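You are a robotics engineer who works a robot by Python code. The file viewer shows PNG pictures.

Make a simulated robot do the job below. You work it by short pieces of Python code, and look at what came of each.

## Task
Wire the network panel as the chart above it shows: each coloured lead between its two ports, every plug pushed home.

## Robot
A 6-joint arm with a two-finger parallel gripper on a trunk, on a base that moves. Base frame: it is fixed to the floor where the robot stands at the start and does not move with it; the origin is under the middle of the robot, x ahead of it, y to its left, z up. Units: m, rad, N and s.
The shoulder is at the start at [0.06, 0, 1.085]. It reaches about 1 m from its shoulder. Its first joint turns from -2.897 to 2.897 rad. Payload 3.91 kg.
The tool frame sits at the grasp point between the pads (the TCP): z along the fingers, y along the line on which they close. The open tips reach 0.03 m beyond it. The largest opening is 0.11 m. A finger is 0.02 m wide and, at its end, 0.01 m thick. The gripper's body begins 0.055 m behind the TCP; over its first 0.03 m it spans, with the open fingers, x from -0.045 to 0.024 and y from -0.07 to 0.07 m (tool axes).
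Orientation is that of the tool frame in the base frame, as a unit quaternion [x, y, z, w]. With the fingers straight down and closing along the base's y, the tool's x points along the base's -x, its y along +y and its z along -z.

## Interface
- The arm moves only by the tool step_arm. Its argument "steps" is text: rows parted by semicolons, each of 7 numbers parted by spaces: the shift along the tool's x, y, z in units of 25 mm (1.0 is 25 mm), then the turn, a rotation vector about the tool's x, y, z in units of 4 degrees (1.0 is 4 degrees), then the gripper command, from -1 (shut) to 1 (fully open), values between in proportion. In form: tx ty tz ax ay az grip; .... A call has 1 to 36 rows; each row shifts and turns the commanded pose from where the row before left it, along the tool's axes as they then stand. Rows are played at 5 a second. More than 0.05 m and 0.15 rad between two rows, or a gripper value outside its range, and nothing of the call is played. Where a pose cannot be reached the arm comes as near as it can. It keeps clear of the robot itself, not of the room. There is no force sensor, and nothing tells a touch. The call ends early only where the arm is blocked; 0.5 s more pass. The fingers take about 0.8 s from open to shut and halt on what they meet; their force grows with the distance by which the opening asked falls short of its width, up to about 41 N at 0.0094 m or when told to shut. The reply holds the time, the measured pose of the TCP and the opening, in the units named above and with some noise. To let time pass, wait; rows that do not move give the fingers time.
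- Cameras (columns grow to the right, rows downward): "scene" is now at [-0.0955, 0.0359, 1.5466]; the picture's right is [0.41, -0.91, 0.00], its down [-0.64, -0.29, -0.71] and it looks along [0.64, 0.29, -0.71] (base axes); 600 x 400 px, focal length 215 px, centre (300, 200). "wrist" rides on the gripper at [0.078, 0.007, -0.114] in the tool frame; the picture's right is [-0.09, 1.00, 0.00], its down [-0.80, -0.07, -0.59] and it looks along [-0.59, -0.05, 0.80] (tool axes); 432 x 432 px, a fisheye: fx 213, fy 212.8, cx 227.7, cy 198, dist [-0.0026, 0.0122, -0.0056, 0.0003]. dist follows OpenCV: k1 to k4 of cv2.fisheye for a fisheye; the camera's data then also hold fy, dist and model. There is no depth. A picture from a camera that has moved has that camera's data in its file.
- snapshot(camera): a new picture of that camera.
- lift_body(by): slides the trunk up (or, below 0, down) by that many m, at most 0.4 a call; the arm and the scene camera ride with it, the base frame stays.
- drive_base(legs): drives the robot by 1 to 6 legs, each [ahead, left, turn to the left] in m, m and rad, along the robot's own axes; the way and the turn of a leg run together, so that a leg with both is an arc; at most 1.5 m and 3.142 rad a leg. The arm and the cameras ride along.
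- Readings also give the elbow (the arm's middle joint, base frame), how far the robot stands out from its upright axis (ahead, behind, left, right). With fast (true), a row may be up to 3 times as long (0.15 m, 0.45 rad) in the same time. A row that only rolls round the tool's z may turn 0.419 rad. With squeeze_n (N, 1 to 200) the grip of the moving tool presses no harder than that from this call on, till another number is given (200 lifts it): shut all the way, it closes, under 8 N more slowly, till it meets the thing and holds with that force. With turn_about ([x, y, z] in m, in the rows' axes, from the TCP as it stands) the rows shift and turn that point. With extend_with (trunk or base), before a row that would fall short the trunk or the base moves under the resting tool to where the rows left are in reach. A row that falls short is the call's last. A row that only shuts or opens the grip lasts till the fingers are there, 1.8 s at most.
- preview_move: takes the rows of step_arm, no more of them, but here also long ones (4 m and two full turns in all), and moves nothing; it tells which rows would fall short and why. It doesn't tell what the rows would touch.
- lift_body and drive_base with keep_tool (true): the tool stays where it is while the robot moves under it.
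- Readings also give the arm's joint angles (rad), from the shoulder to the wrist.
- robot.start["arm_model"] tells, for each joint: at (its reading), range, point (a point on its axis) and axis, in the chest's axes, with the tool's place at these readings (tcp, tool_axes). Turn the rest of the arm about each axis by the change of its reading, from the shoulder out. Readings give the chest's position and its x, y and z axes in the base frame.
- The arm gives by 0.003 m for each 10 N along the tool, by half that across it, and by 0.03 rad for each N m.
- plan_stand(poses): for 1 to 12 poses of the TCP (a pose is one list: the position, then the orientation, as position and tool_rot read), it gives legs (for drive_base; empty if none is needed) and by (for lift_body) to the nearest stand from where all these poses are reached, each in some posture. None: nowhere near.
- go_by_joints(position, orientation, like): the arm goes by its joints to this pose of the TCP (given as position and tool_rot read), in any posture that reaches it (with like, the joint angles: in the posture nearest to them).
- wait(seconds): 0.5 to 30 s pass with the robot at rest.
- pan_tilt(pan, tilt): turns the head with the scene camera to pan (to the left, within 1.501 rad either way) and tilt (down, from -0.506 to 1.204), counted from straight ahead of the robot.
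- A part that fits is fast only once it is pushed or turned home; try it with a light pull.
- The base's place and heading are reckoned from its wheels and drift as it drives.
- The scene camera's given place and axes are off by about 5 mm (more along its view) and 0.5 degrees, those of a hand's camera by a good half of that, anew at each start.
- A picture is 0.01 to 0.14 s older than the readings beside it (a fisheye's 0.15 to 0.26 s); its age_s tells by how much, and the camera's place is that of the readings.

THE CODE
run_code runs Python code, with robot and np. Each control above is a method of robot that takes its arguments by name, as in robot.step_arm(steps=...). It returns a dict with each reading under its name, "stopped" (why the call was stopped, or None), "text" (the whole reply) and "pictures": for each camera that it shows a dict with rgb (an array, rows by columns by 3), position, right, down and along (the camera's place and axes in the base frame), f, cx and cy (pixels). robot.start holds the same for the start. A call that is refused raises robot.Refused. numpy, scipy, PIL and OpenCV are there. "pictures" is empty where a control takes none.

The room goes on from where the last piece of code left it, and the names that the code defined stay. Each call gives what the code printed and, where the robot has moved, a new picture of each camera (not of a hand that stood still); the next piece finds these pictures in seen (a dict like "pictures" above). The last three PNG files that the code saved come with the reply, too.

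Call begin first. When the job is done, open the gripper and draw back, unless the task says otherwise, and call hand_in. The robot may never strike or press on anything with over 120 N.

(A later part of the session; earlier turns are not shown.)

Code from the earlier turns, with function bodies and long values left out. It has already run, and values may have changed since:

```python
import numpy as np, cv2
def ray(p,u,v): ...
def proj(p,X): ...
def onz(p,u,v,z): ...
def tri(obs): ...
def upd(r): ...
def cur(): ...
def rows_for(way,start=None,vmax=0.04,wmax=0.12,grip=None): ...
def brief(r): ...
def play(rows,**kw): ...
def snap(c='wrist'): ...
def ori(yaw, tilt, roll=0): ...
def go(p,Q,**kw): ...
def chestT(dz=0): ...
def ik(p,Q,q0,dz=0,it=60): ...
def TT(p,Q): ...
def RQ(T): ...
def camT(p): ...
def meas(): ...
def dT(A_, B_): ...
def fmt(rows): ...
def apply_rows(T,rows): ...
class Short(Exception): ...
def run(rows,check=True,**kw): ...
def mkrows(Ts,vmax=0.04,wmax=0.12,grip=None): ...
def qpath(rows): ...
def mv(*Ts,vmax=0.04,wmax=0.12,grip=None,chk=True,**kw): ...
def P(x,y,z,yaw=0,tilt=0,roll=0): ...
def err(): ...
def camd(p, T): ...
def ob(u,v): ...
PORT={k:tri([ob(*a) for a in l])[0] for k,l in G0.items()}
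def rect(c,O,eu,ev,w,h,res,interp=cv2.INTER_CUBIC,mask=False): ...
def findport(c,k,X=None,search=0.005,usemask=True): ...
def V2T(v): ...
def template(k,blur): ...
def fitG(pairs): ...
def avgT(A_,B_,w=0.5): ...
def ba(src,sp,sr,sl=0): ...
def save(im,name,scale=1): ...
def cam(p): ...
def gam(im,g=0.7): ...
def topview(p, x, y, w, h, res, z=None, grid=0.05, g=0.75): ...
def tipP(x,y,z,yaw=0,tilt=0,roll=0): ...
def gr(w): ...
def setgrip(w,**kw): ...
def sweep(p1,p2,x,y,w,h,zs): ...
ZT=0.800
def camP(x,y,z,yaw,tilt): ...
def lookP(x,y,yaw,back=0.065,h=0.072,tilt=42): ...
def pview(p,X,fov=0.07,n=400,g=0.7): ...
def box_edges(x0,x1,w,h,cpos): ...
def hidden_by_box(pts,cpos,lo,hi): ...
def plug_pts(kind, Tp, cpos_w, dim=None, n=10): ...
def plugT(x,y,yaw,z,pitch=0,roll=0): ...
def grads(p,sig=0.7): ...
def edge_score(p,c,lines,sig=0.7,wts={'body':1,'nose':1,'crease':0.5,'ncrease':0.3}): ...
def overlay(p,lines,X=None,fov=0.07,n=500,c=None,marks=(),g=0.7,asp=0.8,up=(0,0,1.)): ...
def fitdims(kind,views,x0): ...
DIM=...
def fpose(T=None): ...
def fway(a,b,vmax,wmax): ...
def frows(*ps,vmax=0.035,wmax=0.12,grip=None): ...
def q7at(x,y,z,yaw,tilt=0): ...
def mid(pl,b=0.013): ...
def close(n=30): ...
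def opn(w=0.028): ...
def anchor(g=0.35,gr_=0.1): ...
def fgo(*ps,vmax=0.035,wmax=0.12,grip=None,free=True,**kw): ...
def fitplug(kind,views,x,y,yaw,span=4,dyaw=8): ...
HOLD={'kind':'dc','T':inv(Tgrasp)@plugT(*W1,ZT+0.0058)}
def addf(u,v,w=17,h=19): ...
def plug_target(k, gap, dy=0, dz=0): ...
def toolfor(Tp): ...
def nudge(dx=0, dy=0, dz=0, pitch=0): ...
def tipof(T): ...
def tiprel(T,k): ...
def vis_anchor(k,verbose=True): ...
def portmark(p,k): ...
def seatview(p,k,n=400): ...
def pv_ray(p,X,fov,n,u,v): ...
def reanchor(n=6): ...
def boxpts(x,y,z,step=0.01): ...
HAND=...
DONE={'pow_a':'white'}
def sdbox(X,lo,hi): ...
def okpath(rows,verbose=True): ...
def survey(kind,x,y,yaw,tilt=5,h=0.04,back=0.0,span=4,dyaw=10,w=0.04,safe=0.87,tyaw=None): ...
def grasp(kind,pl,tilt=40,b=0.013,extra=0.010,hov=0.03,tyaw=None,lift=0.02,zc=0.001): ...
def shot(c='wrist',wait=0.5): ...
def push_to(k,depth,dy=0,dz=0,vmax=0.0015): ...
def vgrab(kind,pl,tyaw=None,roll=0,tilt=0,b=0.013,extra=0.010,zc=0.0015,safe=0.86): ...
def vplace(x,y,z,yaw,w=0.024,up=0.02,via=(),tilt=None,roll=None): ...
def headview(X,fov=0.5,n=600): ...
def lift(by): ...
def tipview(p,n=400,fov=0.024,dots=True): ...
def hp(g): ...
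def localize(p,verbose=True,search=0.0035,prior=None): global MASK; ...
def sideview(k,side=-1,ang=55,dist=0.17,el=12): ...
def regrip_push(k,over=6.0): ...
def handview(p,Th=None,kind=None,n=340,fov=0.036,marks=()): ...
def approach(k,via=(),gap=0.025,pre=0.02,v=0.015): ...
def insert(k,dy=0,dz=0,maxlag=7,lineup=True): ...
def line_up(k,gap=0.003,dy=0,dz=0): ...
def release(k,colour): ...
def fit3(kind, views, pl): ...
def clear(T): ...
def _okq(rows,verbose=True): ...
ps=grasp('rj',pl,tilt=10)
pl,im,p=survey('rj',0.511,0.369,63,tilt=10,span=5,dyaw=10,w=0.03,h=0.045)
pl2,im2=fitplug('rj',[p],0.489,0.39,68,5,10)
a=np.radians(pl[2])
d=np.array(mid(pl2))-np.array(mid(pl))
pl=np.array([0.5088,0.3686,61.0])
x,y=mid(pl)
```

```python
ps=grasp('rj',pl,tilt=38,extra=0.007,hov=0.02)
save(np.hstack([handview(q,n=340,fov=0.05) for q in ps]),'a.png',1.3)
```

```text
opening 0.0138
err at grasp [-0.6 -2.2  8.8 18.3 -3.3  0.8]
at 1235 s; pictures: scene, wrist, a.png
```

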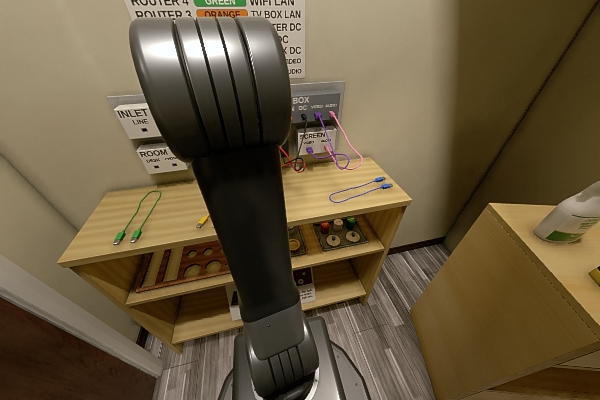

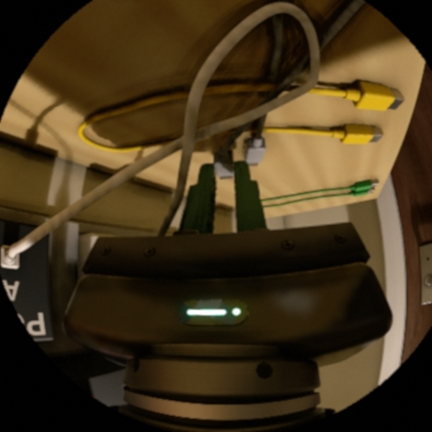

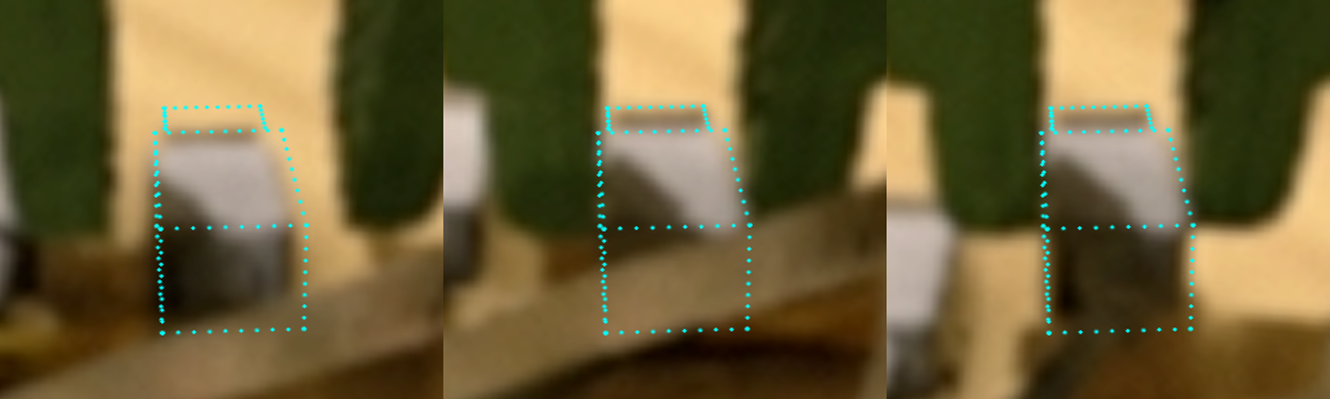

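```python
print(fpose(),err())
fgo((0.503,0.362,0.845),(0.50,0.42,0.845),(0.495,0.45,0.84),vmax=0.008,free=False)
p=shot(); print(err(), p['read']['opening'])
save(np.hstack([handview(p,n=340,fov=0.05)]),'a.png',1.3)
save(headview([0.52,0.36,0.86],fov=0.4,n=700),'c.png',1)
```

```text
[ 0.5025  0.3572  0.8272 60.998  37.9612  0.0033] [ 0.3  0.8  0.1 -1.6 -5.5  0.7]
[ 1.   0.   0.2 -1.6 -5.5  0.7] 0.0138
at 1239 s; pictures: scene, wrist, a.png, c.png
```

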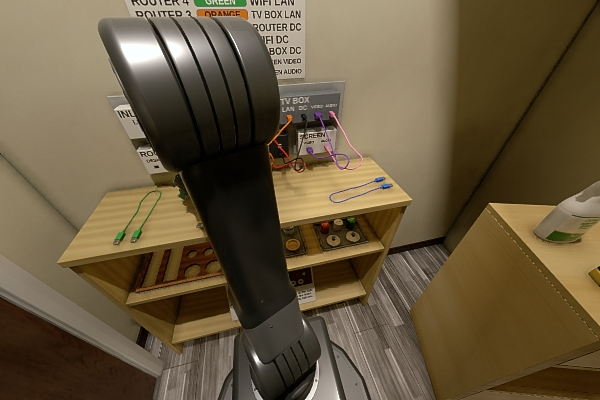

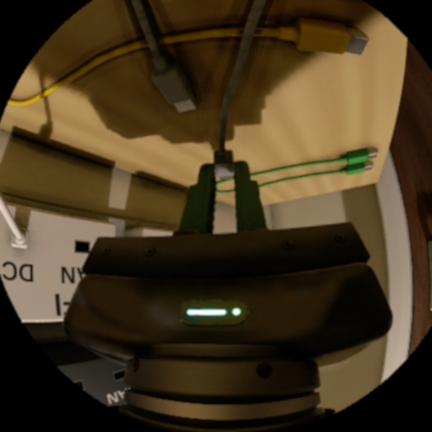

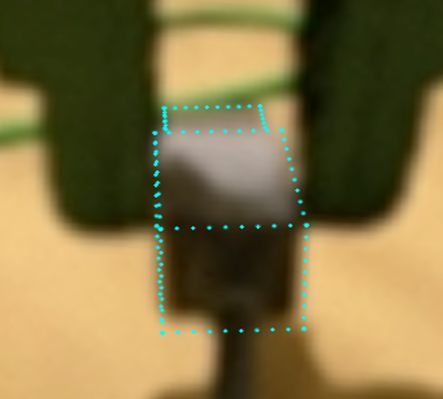

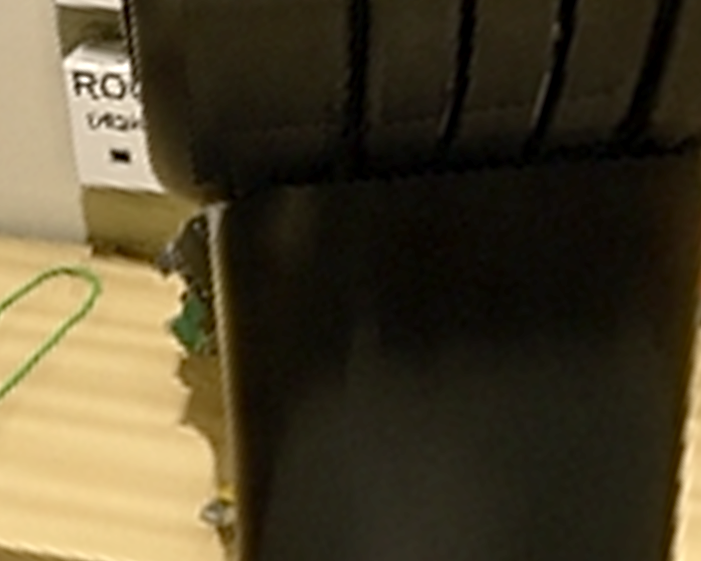

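```python
print(HOLD['T'].round(4))
for q in ps: print(fpose(q['Ta']), q['read']['opening'])
H=HOLD['T']; print('top-rear',H@[-0.026,0,0.0059,1],'top-front',H@[0,0,0.0059,1],'bottom-rear',H@[-0.026,0,-0.0059,1])
save(np.hstack([ps[0]['rgb'][100:260,150:310],ps[1]['rgb'][100:260,150:310],ps[2]['rgb'][100:260,150:310]]),'a.png',3)
```

```text
[[-0.788   0.     -0.6157 -0.0058]
 [ 0.      1.      0.      0.0002]
 [ 0.6157  0.     -0.788   0.046 ]
 [ 0.      0.      0.      1.    ]]
[ 0.5016  0.3559  0.8159 60.8575 38.8299  0.4642] 0.0218
[ 0.5031  0.3563  0.8143 60.8424 38.5191 -0.6169] 0.0138
[ 0.5028  0.3571  0.8277 60.9591 38.0153 -0.1545] 0.0138
top-rear [0.0111 0.0002 0.0254 1.    ] top-front [-0.0094  0.0002  0.0414  1.    ] bottom-rear [0.0183 0.0002 0.0347 1.    ]
at 1239 s; pictures: a.png
```

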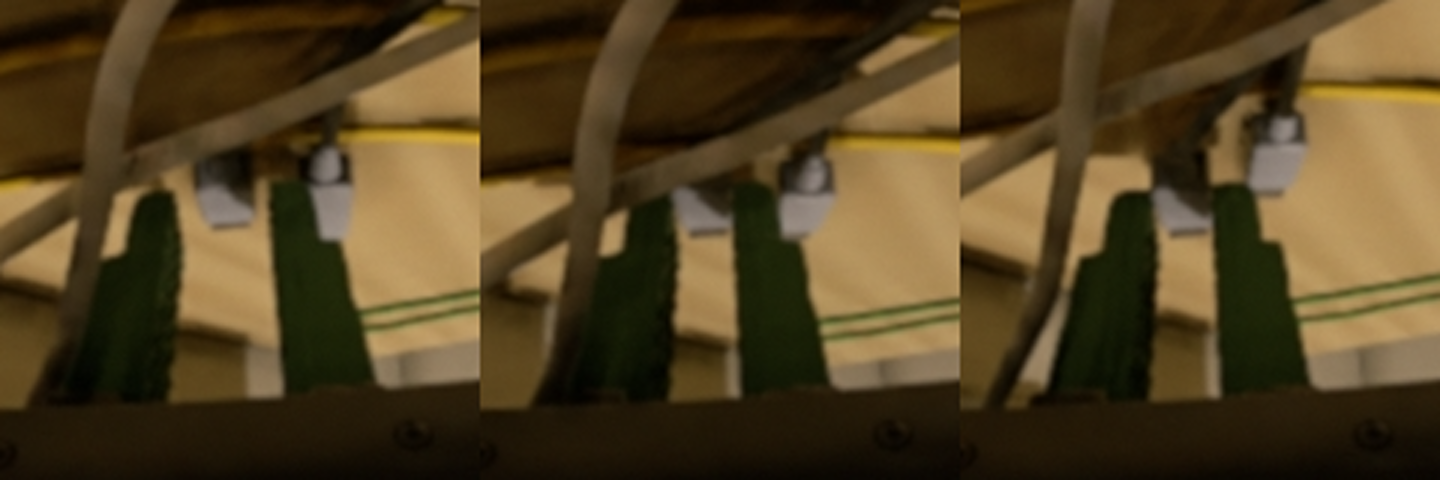

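```python
fgo((0.495,0.45,0.815),vmax=0.006,free=False); opn(0.028); upd(robot.wait(seconds=0.5))
fgo((0.495,0.45,0.845,61,15,0),vmax=0.012)
p=shot(); pl,im=fitplug('rj',[p],0.501,0.461,61,6,12)
save(im,'a.png',1.5)
save(topview(p,0.45,0.38,0.34,0.26,0.0004),'b.png',1)
```

```text
plug [ 0.4996  0.4556 51.6652] score 0.39
at 1244 s; pictures: scene, wrist, a.png, b.png
```

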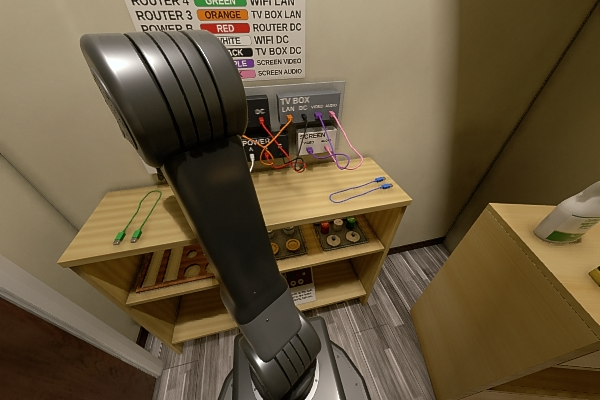

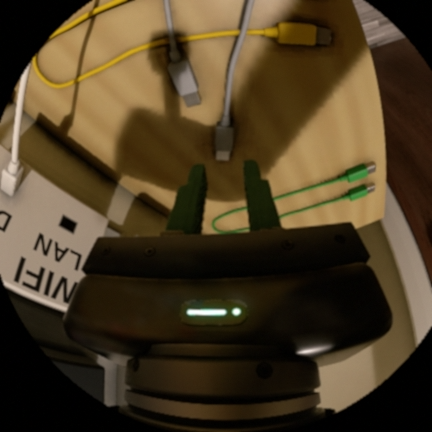

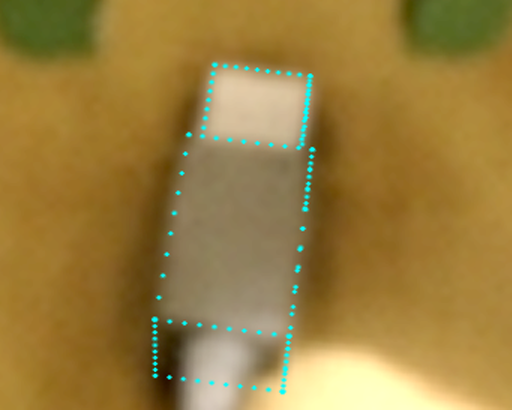

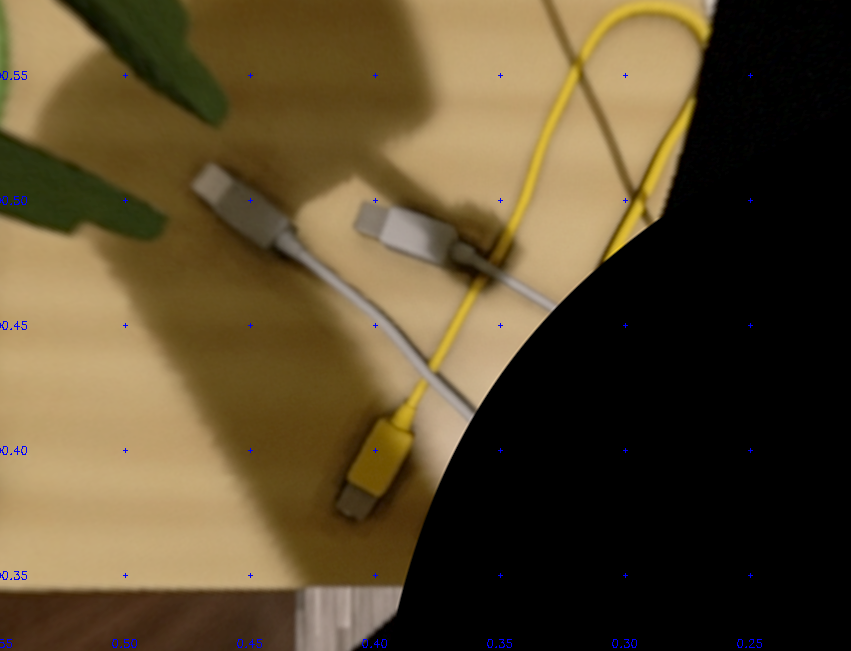

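```python
ps=grasp('rj',pl,tilt=30)
save(np.hstack([handview(q,n=340,fov=0.05) for q in ps]),'a.png',1.3)
```

```text
opening 0.0139
err at grasp [ 0.7  1.   0.4 -4.1 -1.5  4.6]
at 1250 s; pictures: scene, wrist, a.png
```

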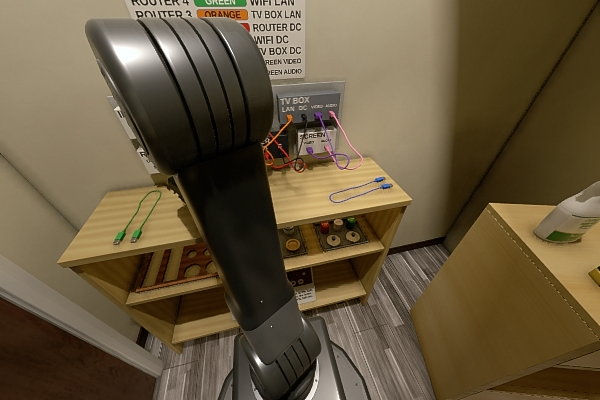

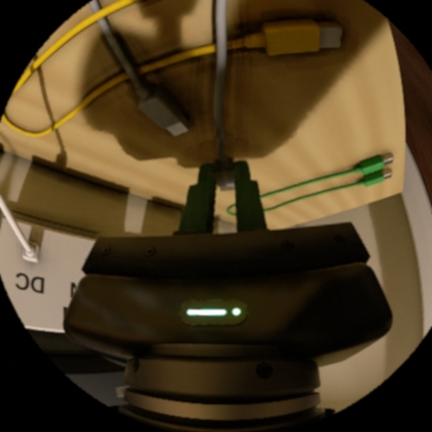

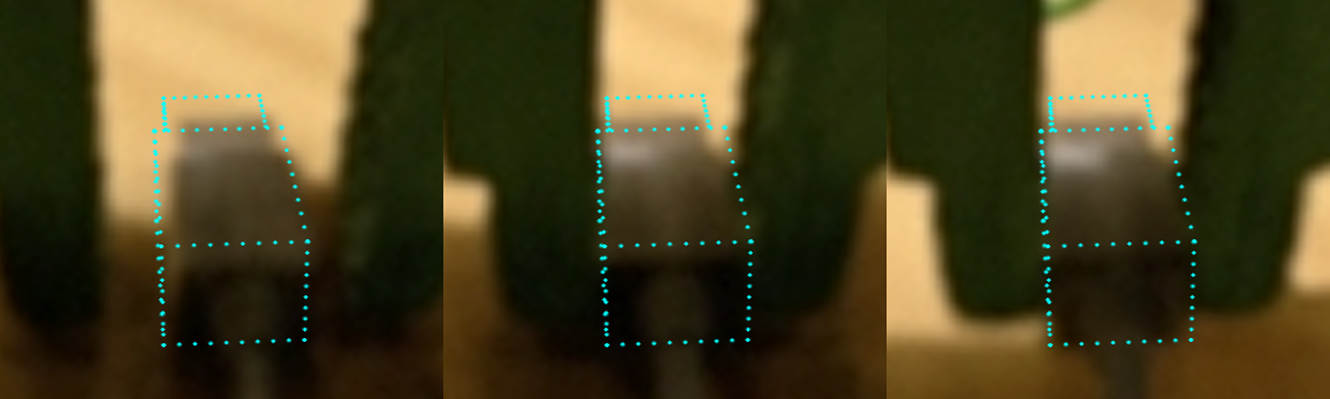

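```python
fgo((0.47,0.45,0.90,50,20,0),vmax=0.015,free=False)
p0=shot()
fgo((0.44,0.43,0.98,45,0,0),vmax=0.015)
p1=shot()
save(np.hstack([pview(p,[0.41,0.33,0.82],fov=0.28,n=600) for p in (p0,p1)]),'a.png',1)
save(handview(p1,n=450,fov=0.045),'b.png',1)
```

```text
at 1255 s; pictures: scene, wrist, a.png, b.png
```

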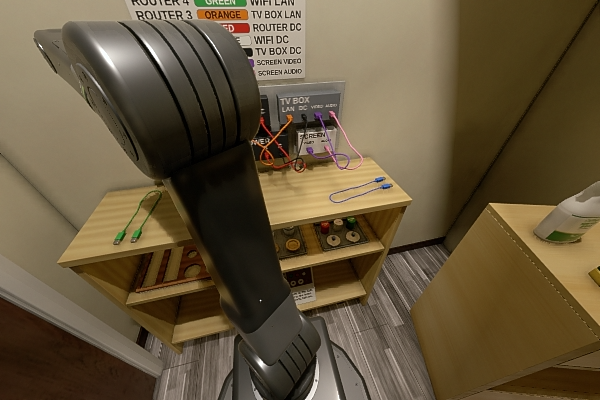

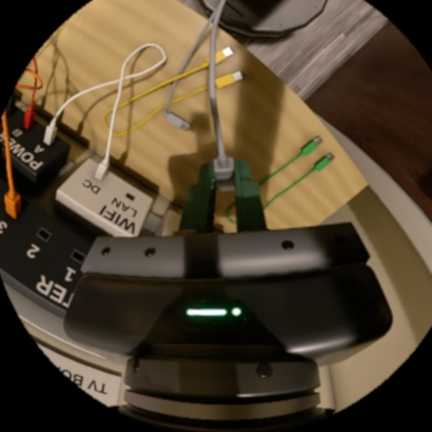

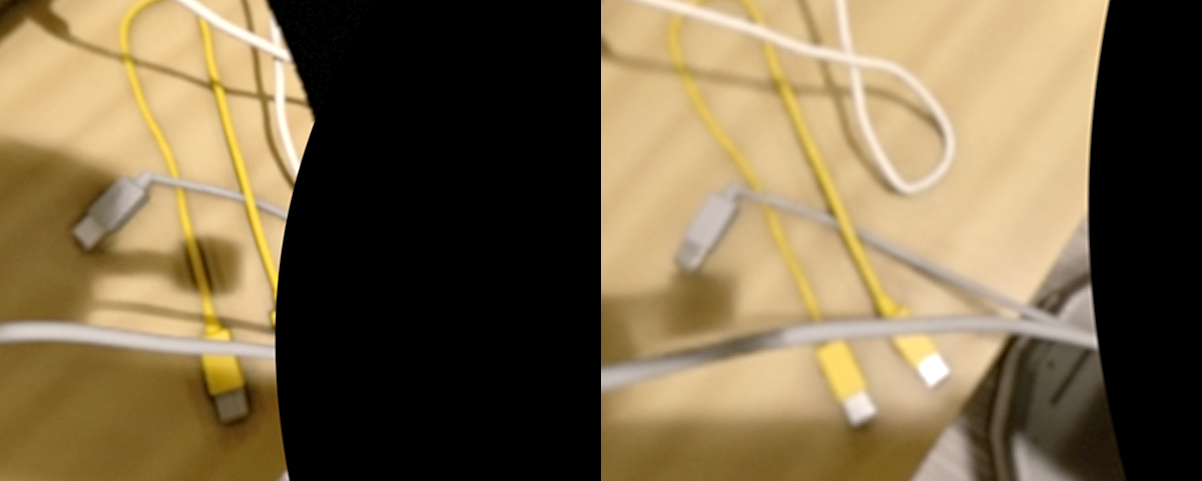

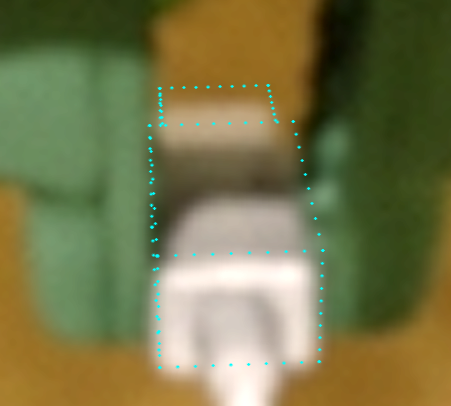

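```python
fgo((0.47,0.42,1.05,45,0,0),vmax=0.015)
p0=shot()
lift(0.06)
p1=shot()
lift(0.05)
p2=shot()
save(np.hstack([pview(p,[0.42,0.35,0.82],fov=0.26,n=450) for p in (p0,p1,p2)]),'a.png',1)
```

```text
chest 0.8398 err [-0.7 -0.7  0.1  2.8 -2.9 -0.5]
chest 0.8878 err [ 1.6  0.9  0.   2.8 -2.9 -0.5]
at 1261 s; pictures: scene, wrist, a.png
```

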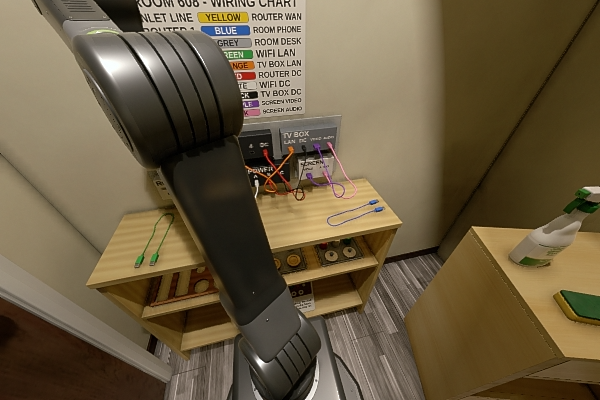

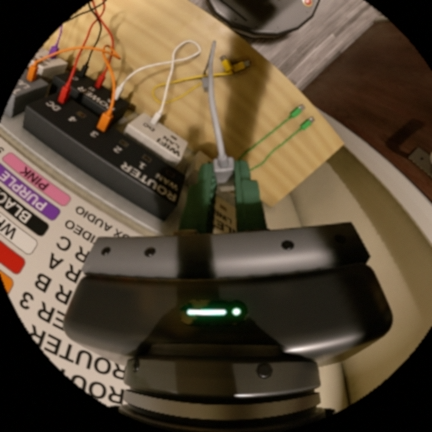

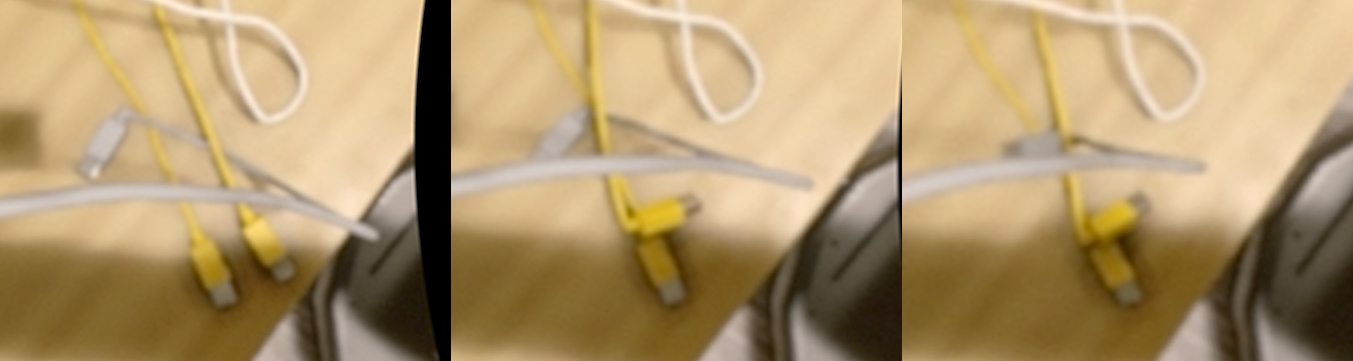

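```python
lift(0.04)
p0=shot()
lift(0.04)
p1=shot()
lift(0.05)
p2=shot(); print(fpose())
save(np.hstack([pview(p,[0.42,0.35,0.82],fov=0.26,n=450) for p in (p0,p1,p2)]),'a.png',1)
```

```text
chest 0.9296 err [ 0.7 -0.7 -1.1  2.8 -2.9 -0.5]
chest 0.969 err [-0.4  0.6  0.8  2.8 -2.9 -0.5]
chest 1.0177 err [-0.1  0.2  0.9  2.8 -2.9 -0.5]
[ 0.4706  0.4202  1.2905 44.9967  0.0256 -0.0008]
at 1267 s; pictures: scene, wrist, a.png
```

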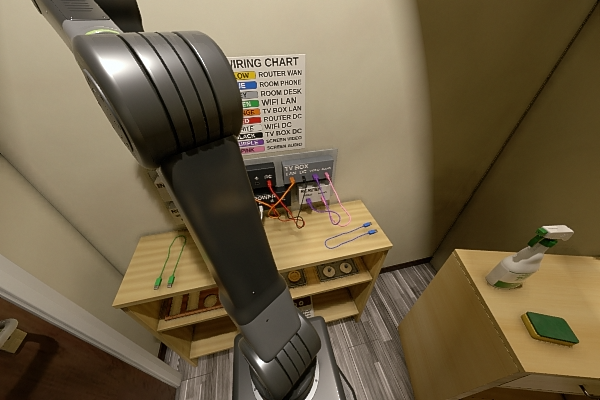

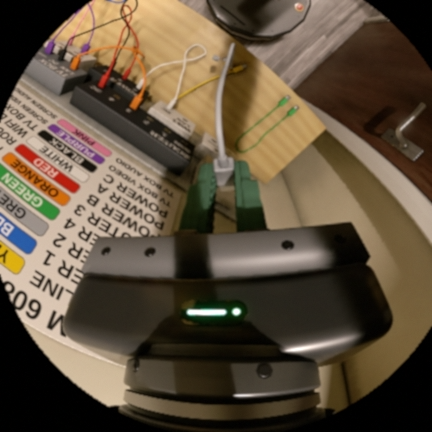

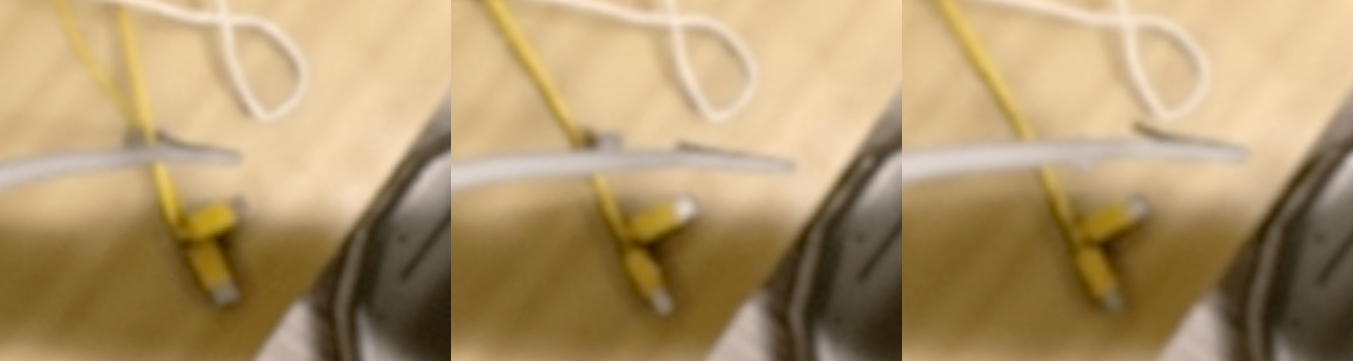

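```python
fgo((0.545,0.475,1.29,0,15,0),vmax=0.012,wmax=0.06)
upd(robot.wait(seconds=2))
p0=shot()
fgo((0.545,0.475,1.255),vmax=0.012); upd(robot.wait(seconds=1))
p1=shot()
save(np.hstack([pview(p,[0.46,0.47,0.83],fov=0.28,n=550) for p in (p0,p1)]),'a.png',1)
```

```text
at 1280 s; pictures: scene, wrist, a.png
```

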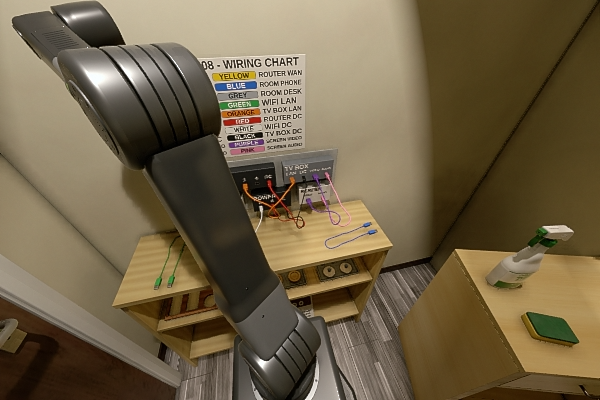

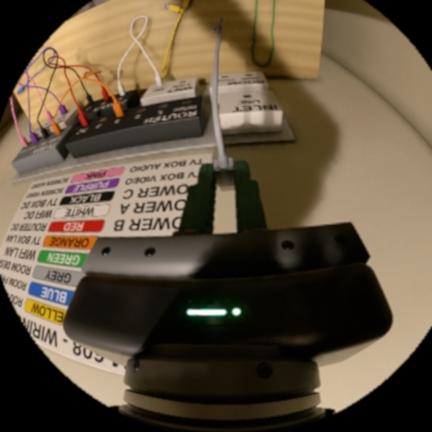

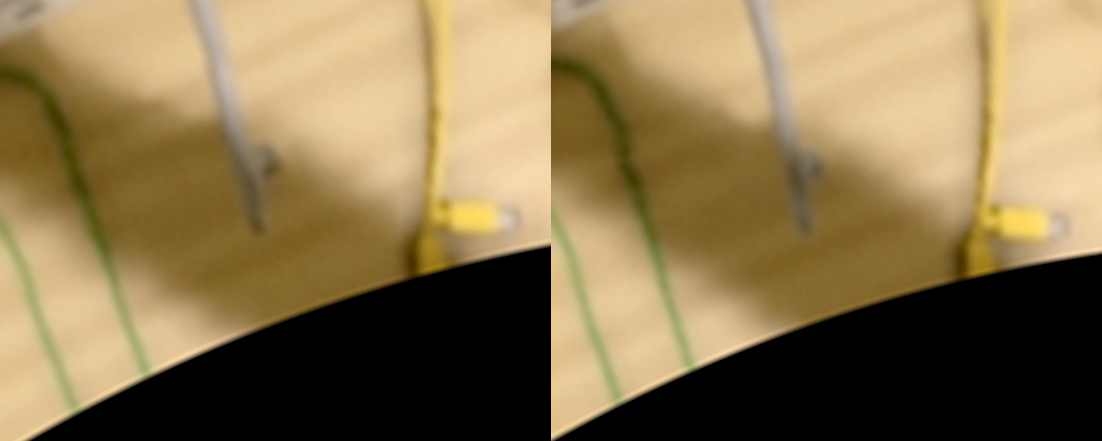

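```python
fgo((0.545,0.475,1.23),vmax=0.01)
p0=shot()
fgo((0.52,0.47,1.205),vmax=0.01)
p1=shot()
fgo((0.50,0.47,1.17),vmax=0.01)
p2=shot()
save(np.hstack([pview(p,[0.46,0.47,0.82],fov=0.22,n=450) for p in (p0,p1,p2)]),'a.png',1)
```

```text
at 1287 s; pictures: scene, wrist, a.png
```

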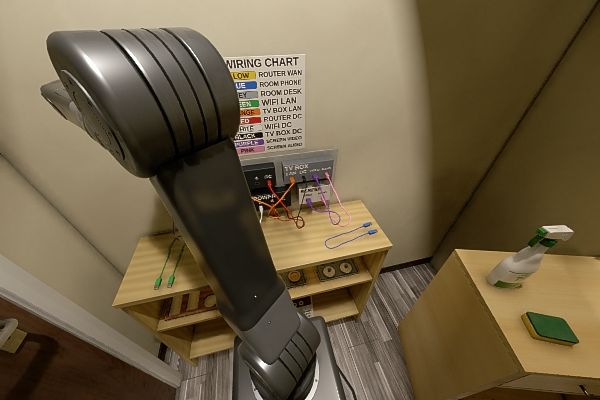

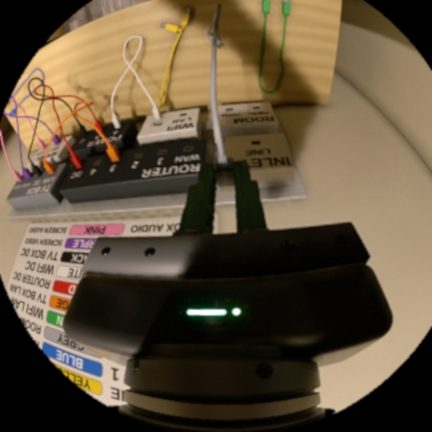

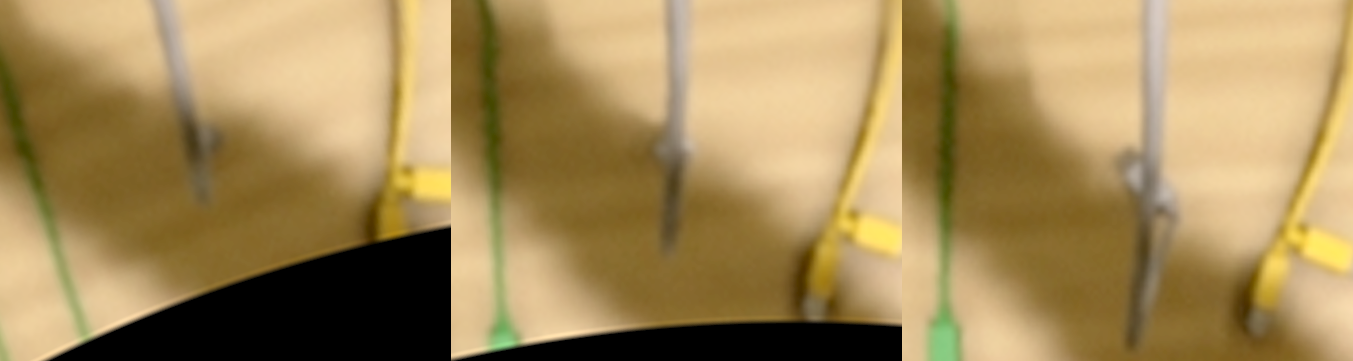

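```python
fgo((0.50,0.49,1.16),vmax=0.01)
lift(-0.06)
p0=shot()
fgo((0.505,0.51,1.10),vmax=0.01)
lift(-0.06)
p1=shot()
lift(-0.06)
p2=shot(); print(fpose())
save(np.hstack([pview(p,[0.45,0.47,0.81],fov=0.22,n=450) for p in (p0,p1,p2)]),'a.png',1)
```

```text
chest 0.9599 err [-1.6 -0.6  1.3  1.2 -0.5  1.9]
chest 0.9008 err [ 1.3  0.7  1.   3.4 -1.1  0.2]
chest 0.8392 err [-0.5 -0.4 -1.7  3.4 -1.1  0.2]
[ 0.5057  0.5101  0.9794  0.092  15.0009  0.2204]
at 1295 s; pictures: scene, wrist, a.png
```

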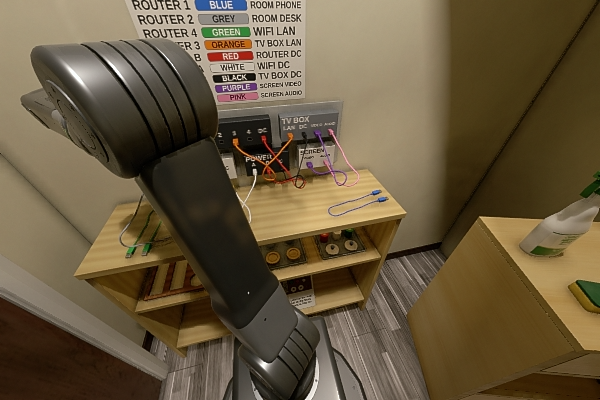

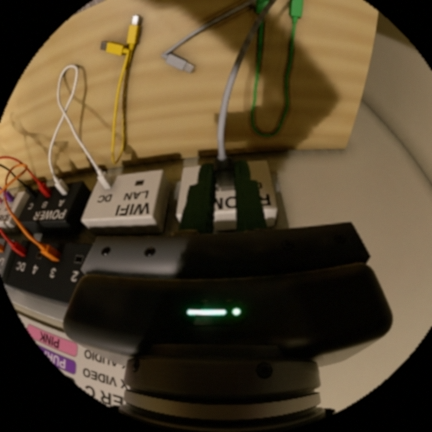

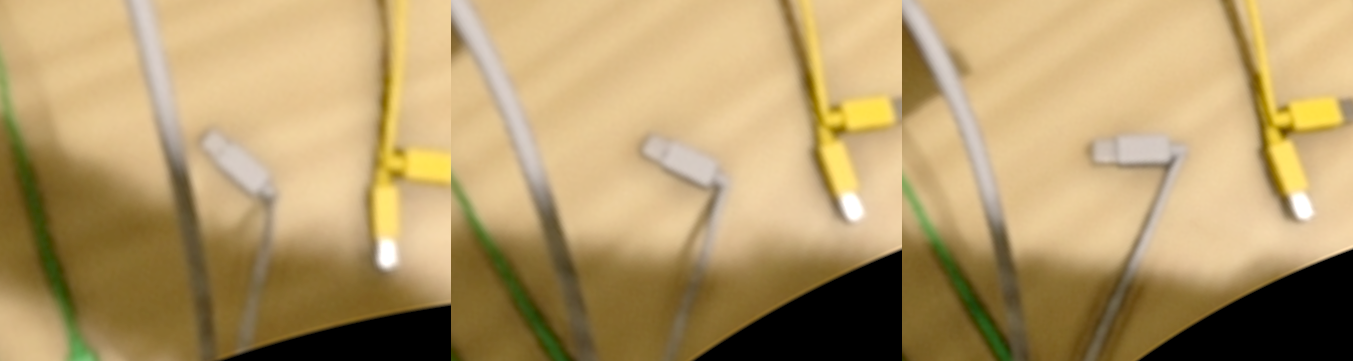

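```python
nudge(dz=-0.6)
fgo((0.505,0.51,1.01,0,25,0),vmax=0.012)
lift(-0.06)
print(fpose(toolfor(plug_target('room_desk',0.025))))
p=approach('room_desk',via=[(0.51,0.52,0.92,0,30,0)])
save(handview(p,n=450,fov=0.05,marks=portmark(p,'room_desk')),'a.png',1)
save(headview([0.45,0.55,0.85],fov=0.45,n=700),'c.png',1)
```

```text
chest 0.7783 err [0.4 0.5 0.1 1.7 0.3 2.1]
[ 0.5395  0.5304  0.8966  0.     30.      0.    ]
tip rel port [-25.02  -0.95  -0.18]
features 8
at 1302 s; pictures: scene, wrist, a.png, c.png
```

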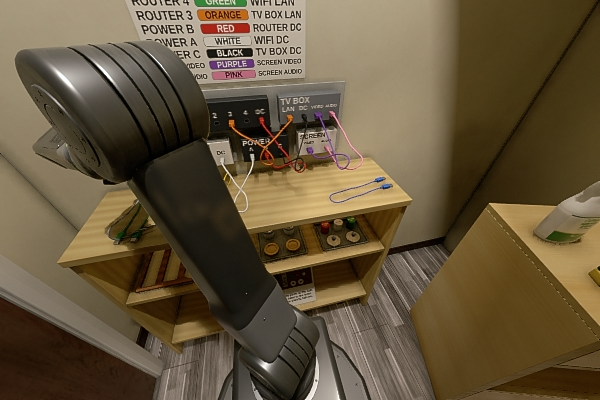

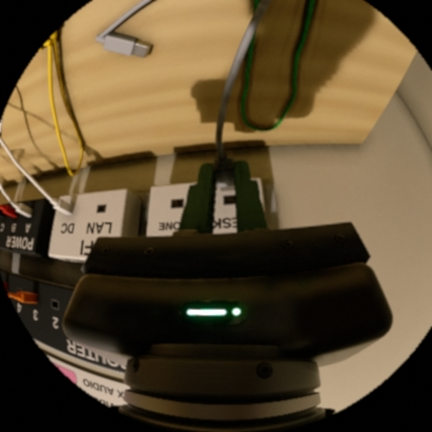

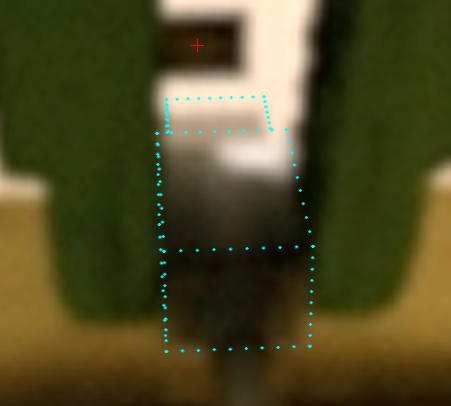

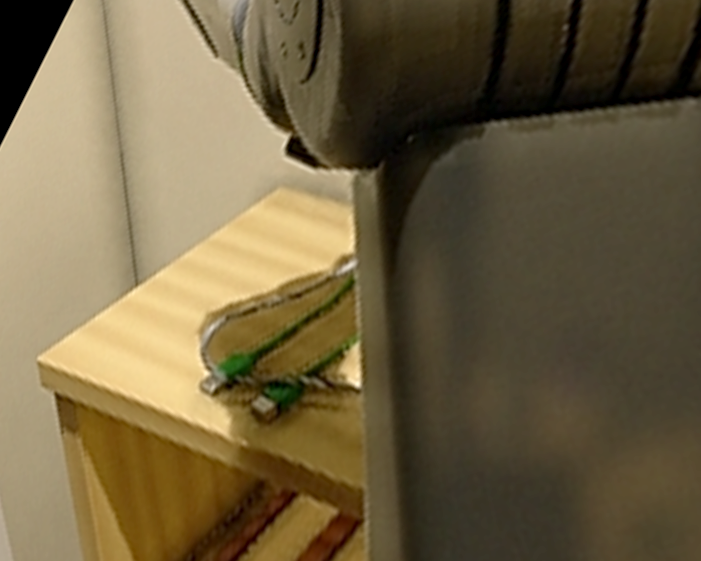

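```python
ok,im=insert('room_desk',dz=0.3); save(im,'a.png',1.4)
```

```text
lined up [-3.14  0.07  0.32] nf 11
0.5>1.0(0.2,1.4) | 2.0>2.2(0.1,1.2) | 3.5>2.7(-0.1,1.3) | 5.0>3.9(-0.4,1.2) | 6.5>5.5(0.0,1.4) | 8.0>6.6(-0.2,1.2) | 9.5>7.1(-0.2,1.2) | 11.0>7.3(0.0,1.3) | 12.5>8.6(-0.1,1.2) | 14.0>10.9(-0.2,1.2) | 15.5>12.5(-0.3,1.1) | 17.0>12.7(-0.2,1.2) | 18.5>12.5(-0.2,1.2) nf 13
HOME at 12.54 of 13.0; under pull 12.44; again 12.54
at 1322 s; pictures: scene, wrist, a.png
```

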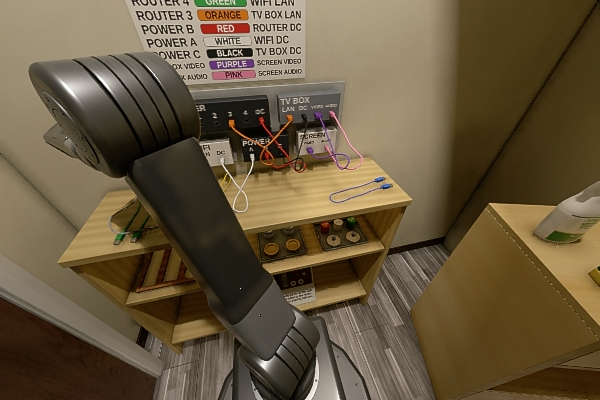

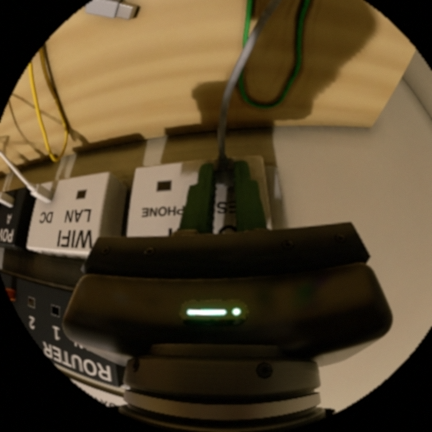

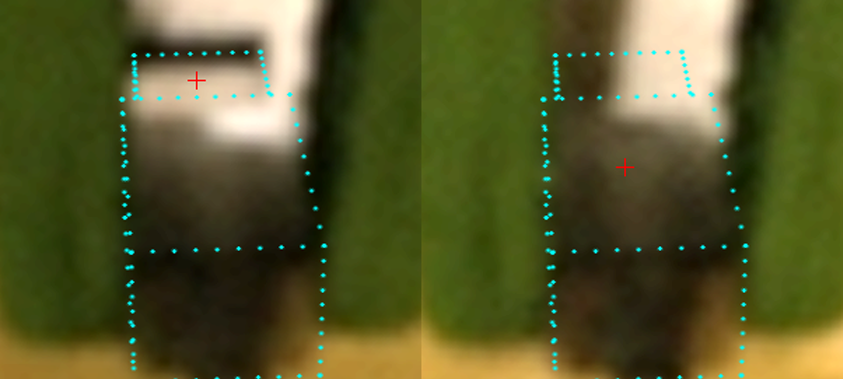

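```python
im=release('room_desk','grey'); save(im,'a.png',1.3)
fgo((0.50,0.53,0.99,0,15,0),(0.45,0.52,0.99,0,0,0),grip=0.03)
p=shot()
save(topview(p,0.46,0.50,0.42,0.30,0.00045),'b.png',1)
```

```text
at 1328 s; pictures: scene, wrist, a.png, b.png
```

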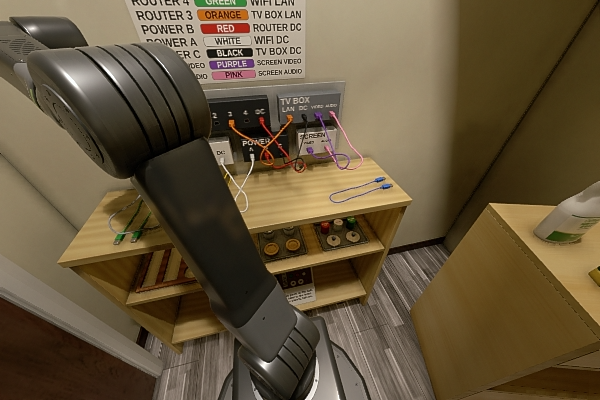

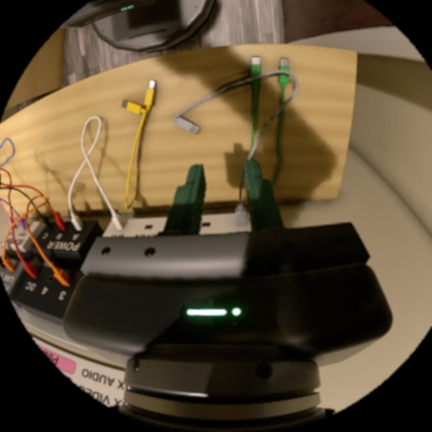

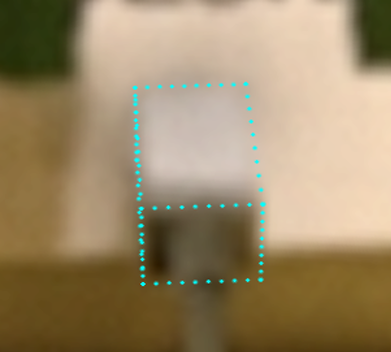

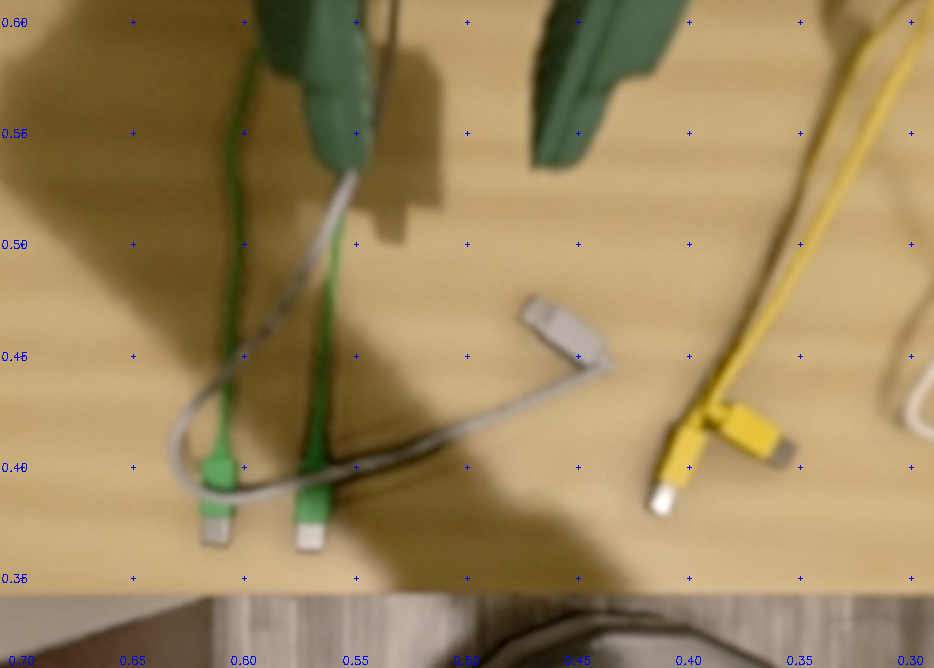

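```python
fgo((0.46,0.46,0.95,30,0,0),(0.458,0.455,0.88,50,0,0),grip=0.03)
pl,im,p=survey('rj',0.466,0.463,50,tilt=0,span=6,dyaw=12,w=0.03,h=0.04)
print(DIM)
DIM['rjs']=[26,11.8,14.6,13,8,11.8]
pl2,im2=fitplug('rjs',[p],*pl,4,8)
save(np.hstack([im,im2]),'a.png',1.5)
```

```text
plug [ 0.465   0.4637 54.5896] score 0.414
{'rj': [26, 14.6, 11.8, 13, 11.8, 8], 'dc': [26, 11.6, 11.6, 10, 5.6, 5.6], 'jack': [26, 11.6, 11.6, 14, 3.9, 3.9], 'hdmi': [25.5, 19.6, 10.2, 9.5, 14, 4.5]}
plug [ 0.4636  0.4649 58.444 ] score 0.321
at 1332 s; pictures: scene, wrist, a.png
```

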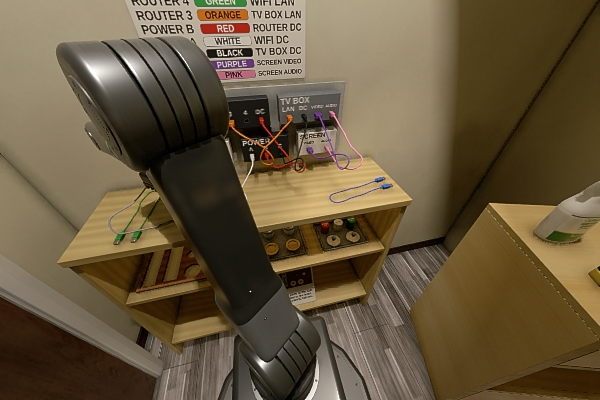

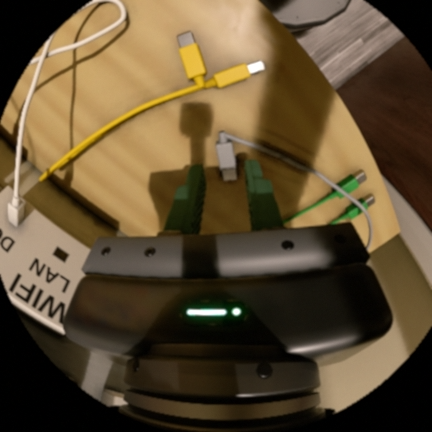

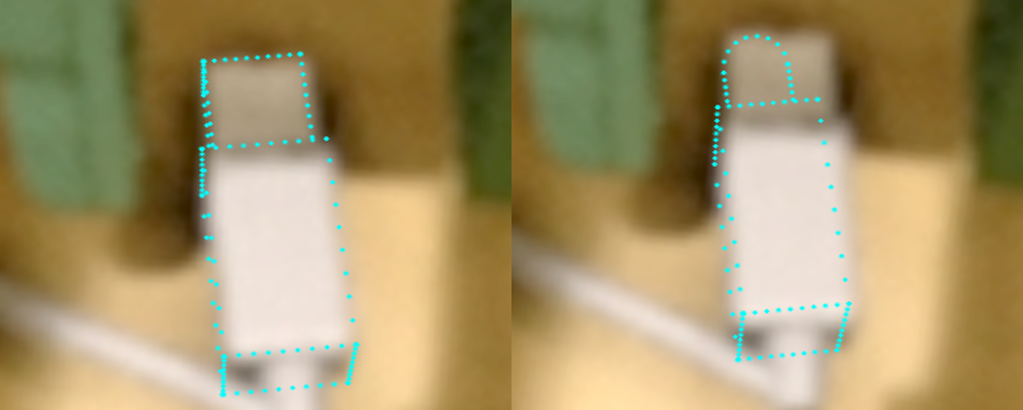

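```python
DIM.pop('rjs')
DONE['r2']='grey'
for t in (30,35,40,45):
    T=tipP(0.5775,PORT['wifi_lan'][1],0.896,0,t,0); X=HAND@T[:3,:3].T+T[:3,3]
    print(t,clear(T),'r2',sdbox(X,PORT['r2']+[-0.038,-0.008,-0.006],PORT['r2']+[0,0.008,0.006]).min().round(4),'r2 cable',sdbox(X,PORT['r2']+[-0.06,-0.003,-0.003],PORT['r2']+[0,0.003,0.003]).min().round(4))
DONE.pop('r2')
for t in (30,35,40,45):
    for y in (0.612,0.57):
        print(t,y,clear(tipP(0.391,y,0.807,178,t,0)),q7at(0.391,y,0.807,178,t))
print(HAND.min(0),HAND.max(0))
```

```text
30 (np.float64(-0.004526389778108264), 'r2') r2 -0.0045 r2 cable -0.0002
35 (np.float64(0.0024615947411351646), 'r2') r2 0.0025 r2 cable -0.0002
40 (np.float64(0.009339555568810162), 'fingers') r2 0.0102 r2 cable 0.0003
45 (np.float64(0.009928932188134506), 'fingers') r2 0.0196 r2 cable 0.0042
30 0.612 (np.float64(0.006000000000000002), 'fingers') [-0.825   0.7261  0.      0.9833  0.3842  1.7878 -2.3007]
30 0.57 (np.float64(-0.000127119669224518), 'room_desk') [-0.7738  0.6692  0.      1.0833  0.3629  1.7662 -2.3649]
35 0.612 (np.float64(0.005264235636489586), 'fingers') [-0.8015  0.7633  0.      0.9403  0.4432  1.8607 -2.3035]
35 0.57 (np.float64(-0.0052239614498759135), 'room_desk') [-0.7507  0.7076  0.      1.0412  0.4167  1.8406 -2.3707]
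40 0.612 (np.float64(0.004572123903134547), 'fingers') [-0.7798  0.8009  0.      0.8997  0.5028  1.9315 -2.3004]
40 0.57 (np.float64(-0.012292416227224212), 'boxes') [-0.7294  0.7463  0.      1.0017  0.4709  1.913  -2.3709]
45 0.612 (np.float64(-0.001816729245594284), 'boxes') [-0.7597  0.8385  0.      0.8618  0.5639  1.9998 -2.2916]
45 0.57 (np.float64(-0.020220104801069394), 'boxes') [-0.71    0.7849  0.      0.9649  0.526   1.983  -2.3657]
[-0.047 -0.072 -0.25 ] [ 0.096  0.072 -0.055]
at 1332 s; pictures: none, as the robot has not moved
```

```python
pl=np.array([0.4646,0.4631,55.0])
ps=grasp('rj',pl,tilt=12,extra=0.008,b=0.0125)
save(np.hstack([handview(q,n=340,fov=0.05) for q in ps]),'a.png',1.3)
```

```text
opening 0.0139
err at grasp [ 1.1  1.3  3.5 -1.5  0.2 -2.8]
at 1337 s; pictures: scene, wrist, a.png
```

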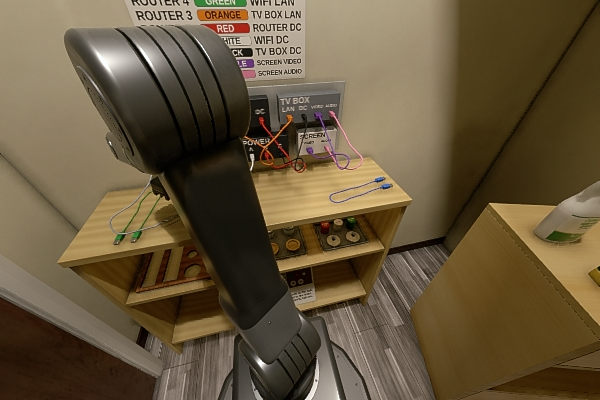

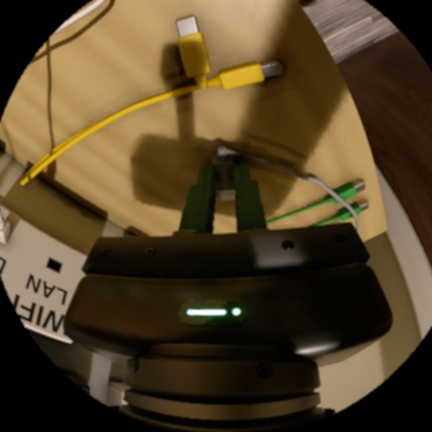

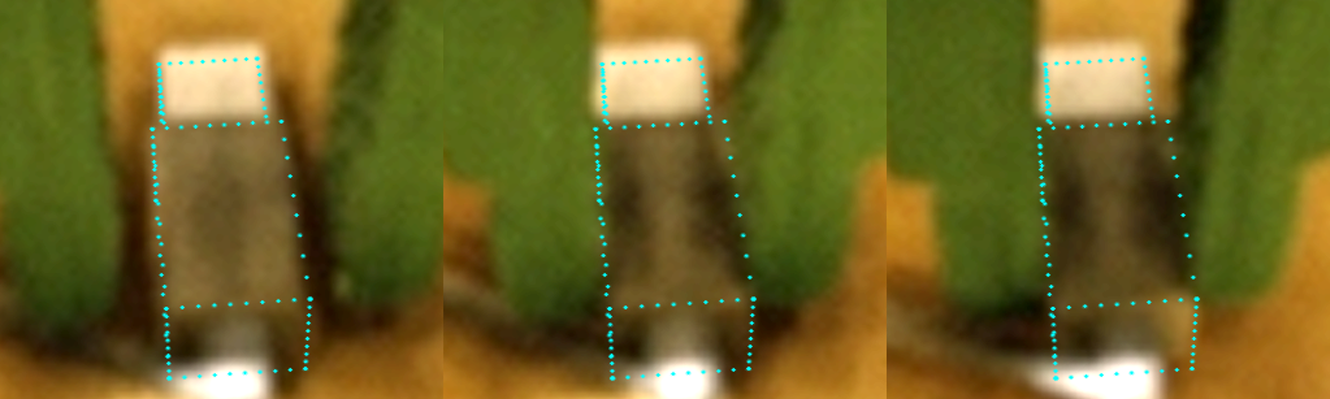

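```python
fgo((0.46,0.45,0.90,20,12,0),vmax=0.015,free=False)
p0=shot()
fgo((0.47,0.40,1.0,0,12,0),vmax=0.015)
p1=shot()
fgo((0.49,0.33,1.04,0,12,0),vmax=0.015)
p2=shot()
print(HOLD['T'].round(4))
save(np.hstack([handview(q,n=380,fov=0.045) for q in (p0,p1,p2)]),'a.png',1.2)
save(headview([0.45,0.5,0.88],fov=0.5,n=700),'c.png',1)
```

```text
[[-0.9781  0.     -0.2079 -0.0108]
 [ 0.      1.      0.      0.0002]
 [ 0.2079  0.     -0.9781  0.0318]
 [ 0.      0.      0.      1.    ]]
at 1345 s; pictures: scene, wrist, a.png, c.png
```

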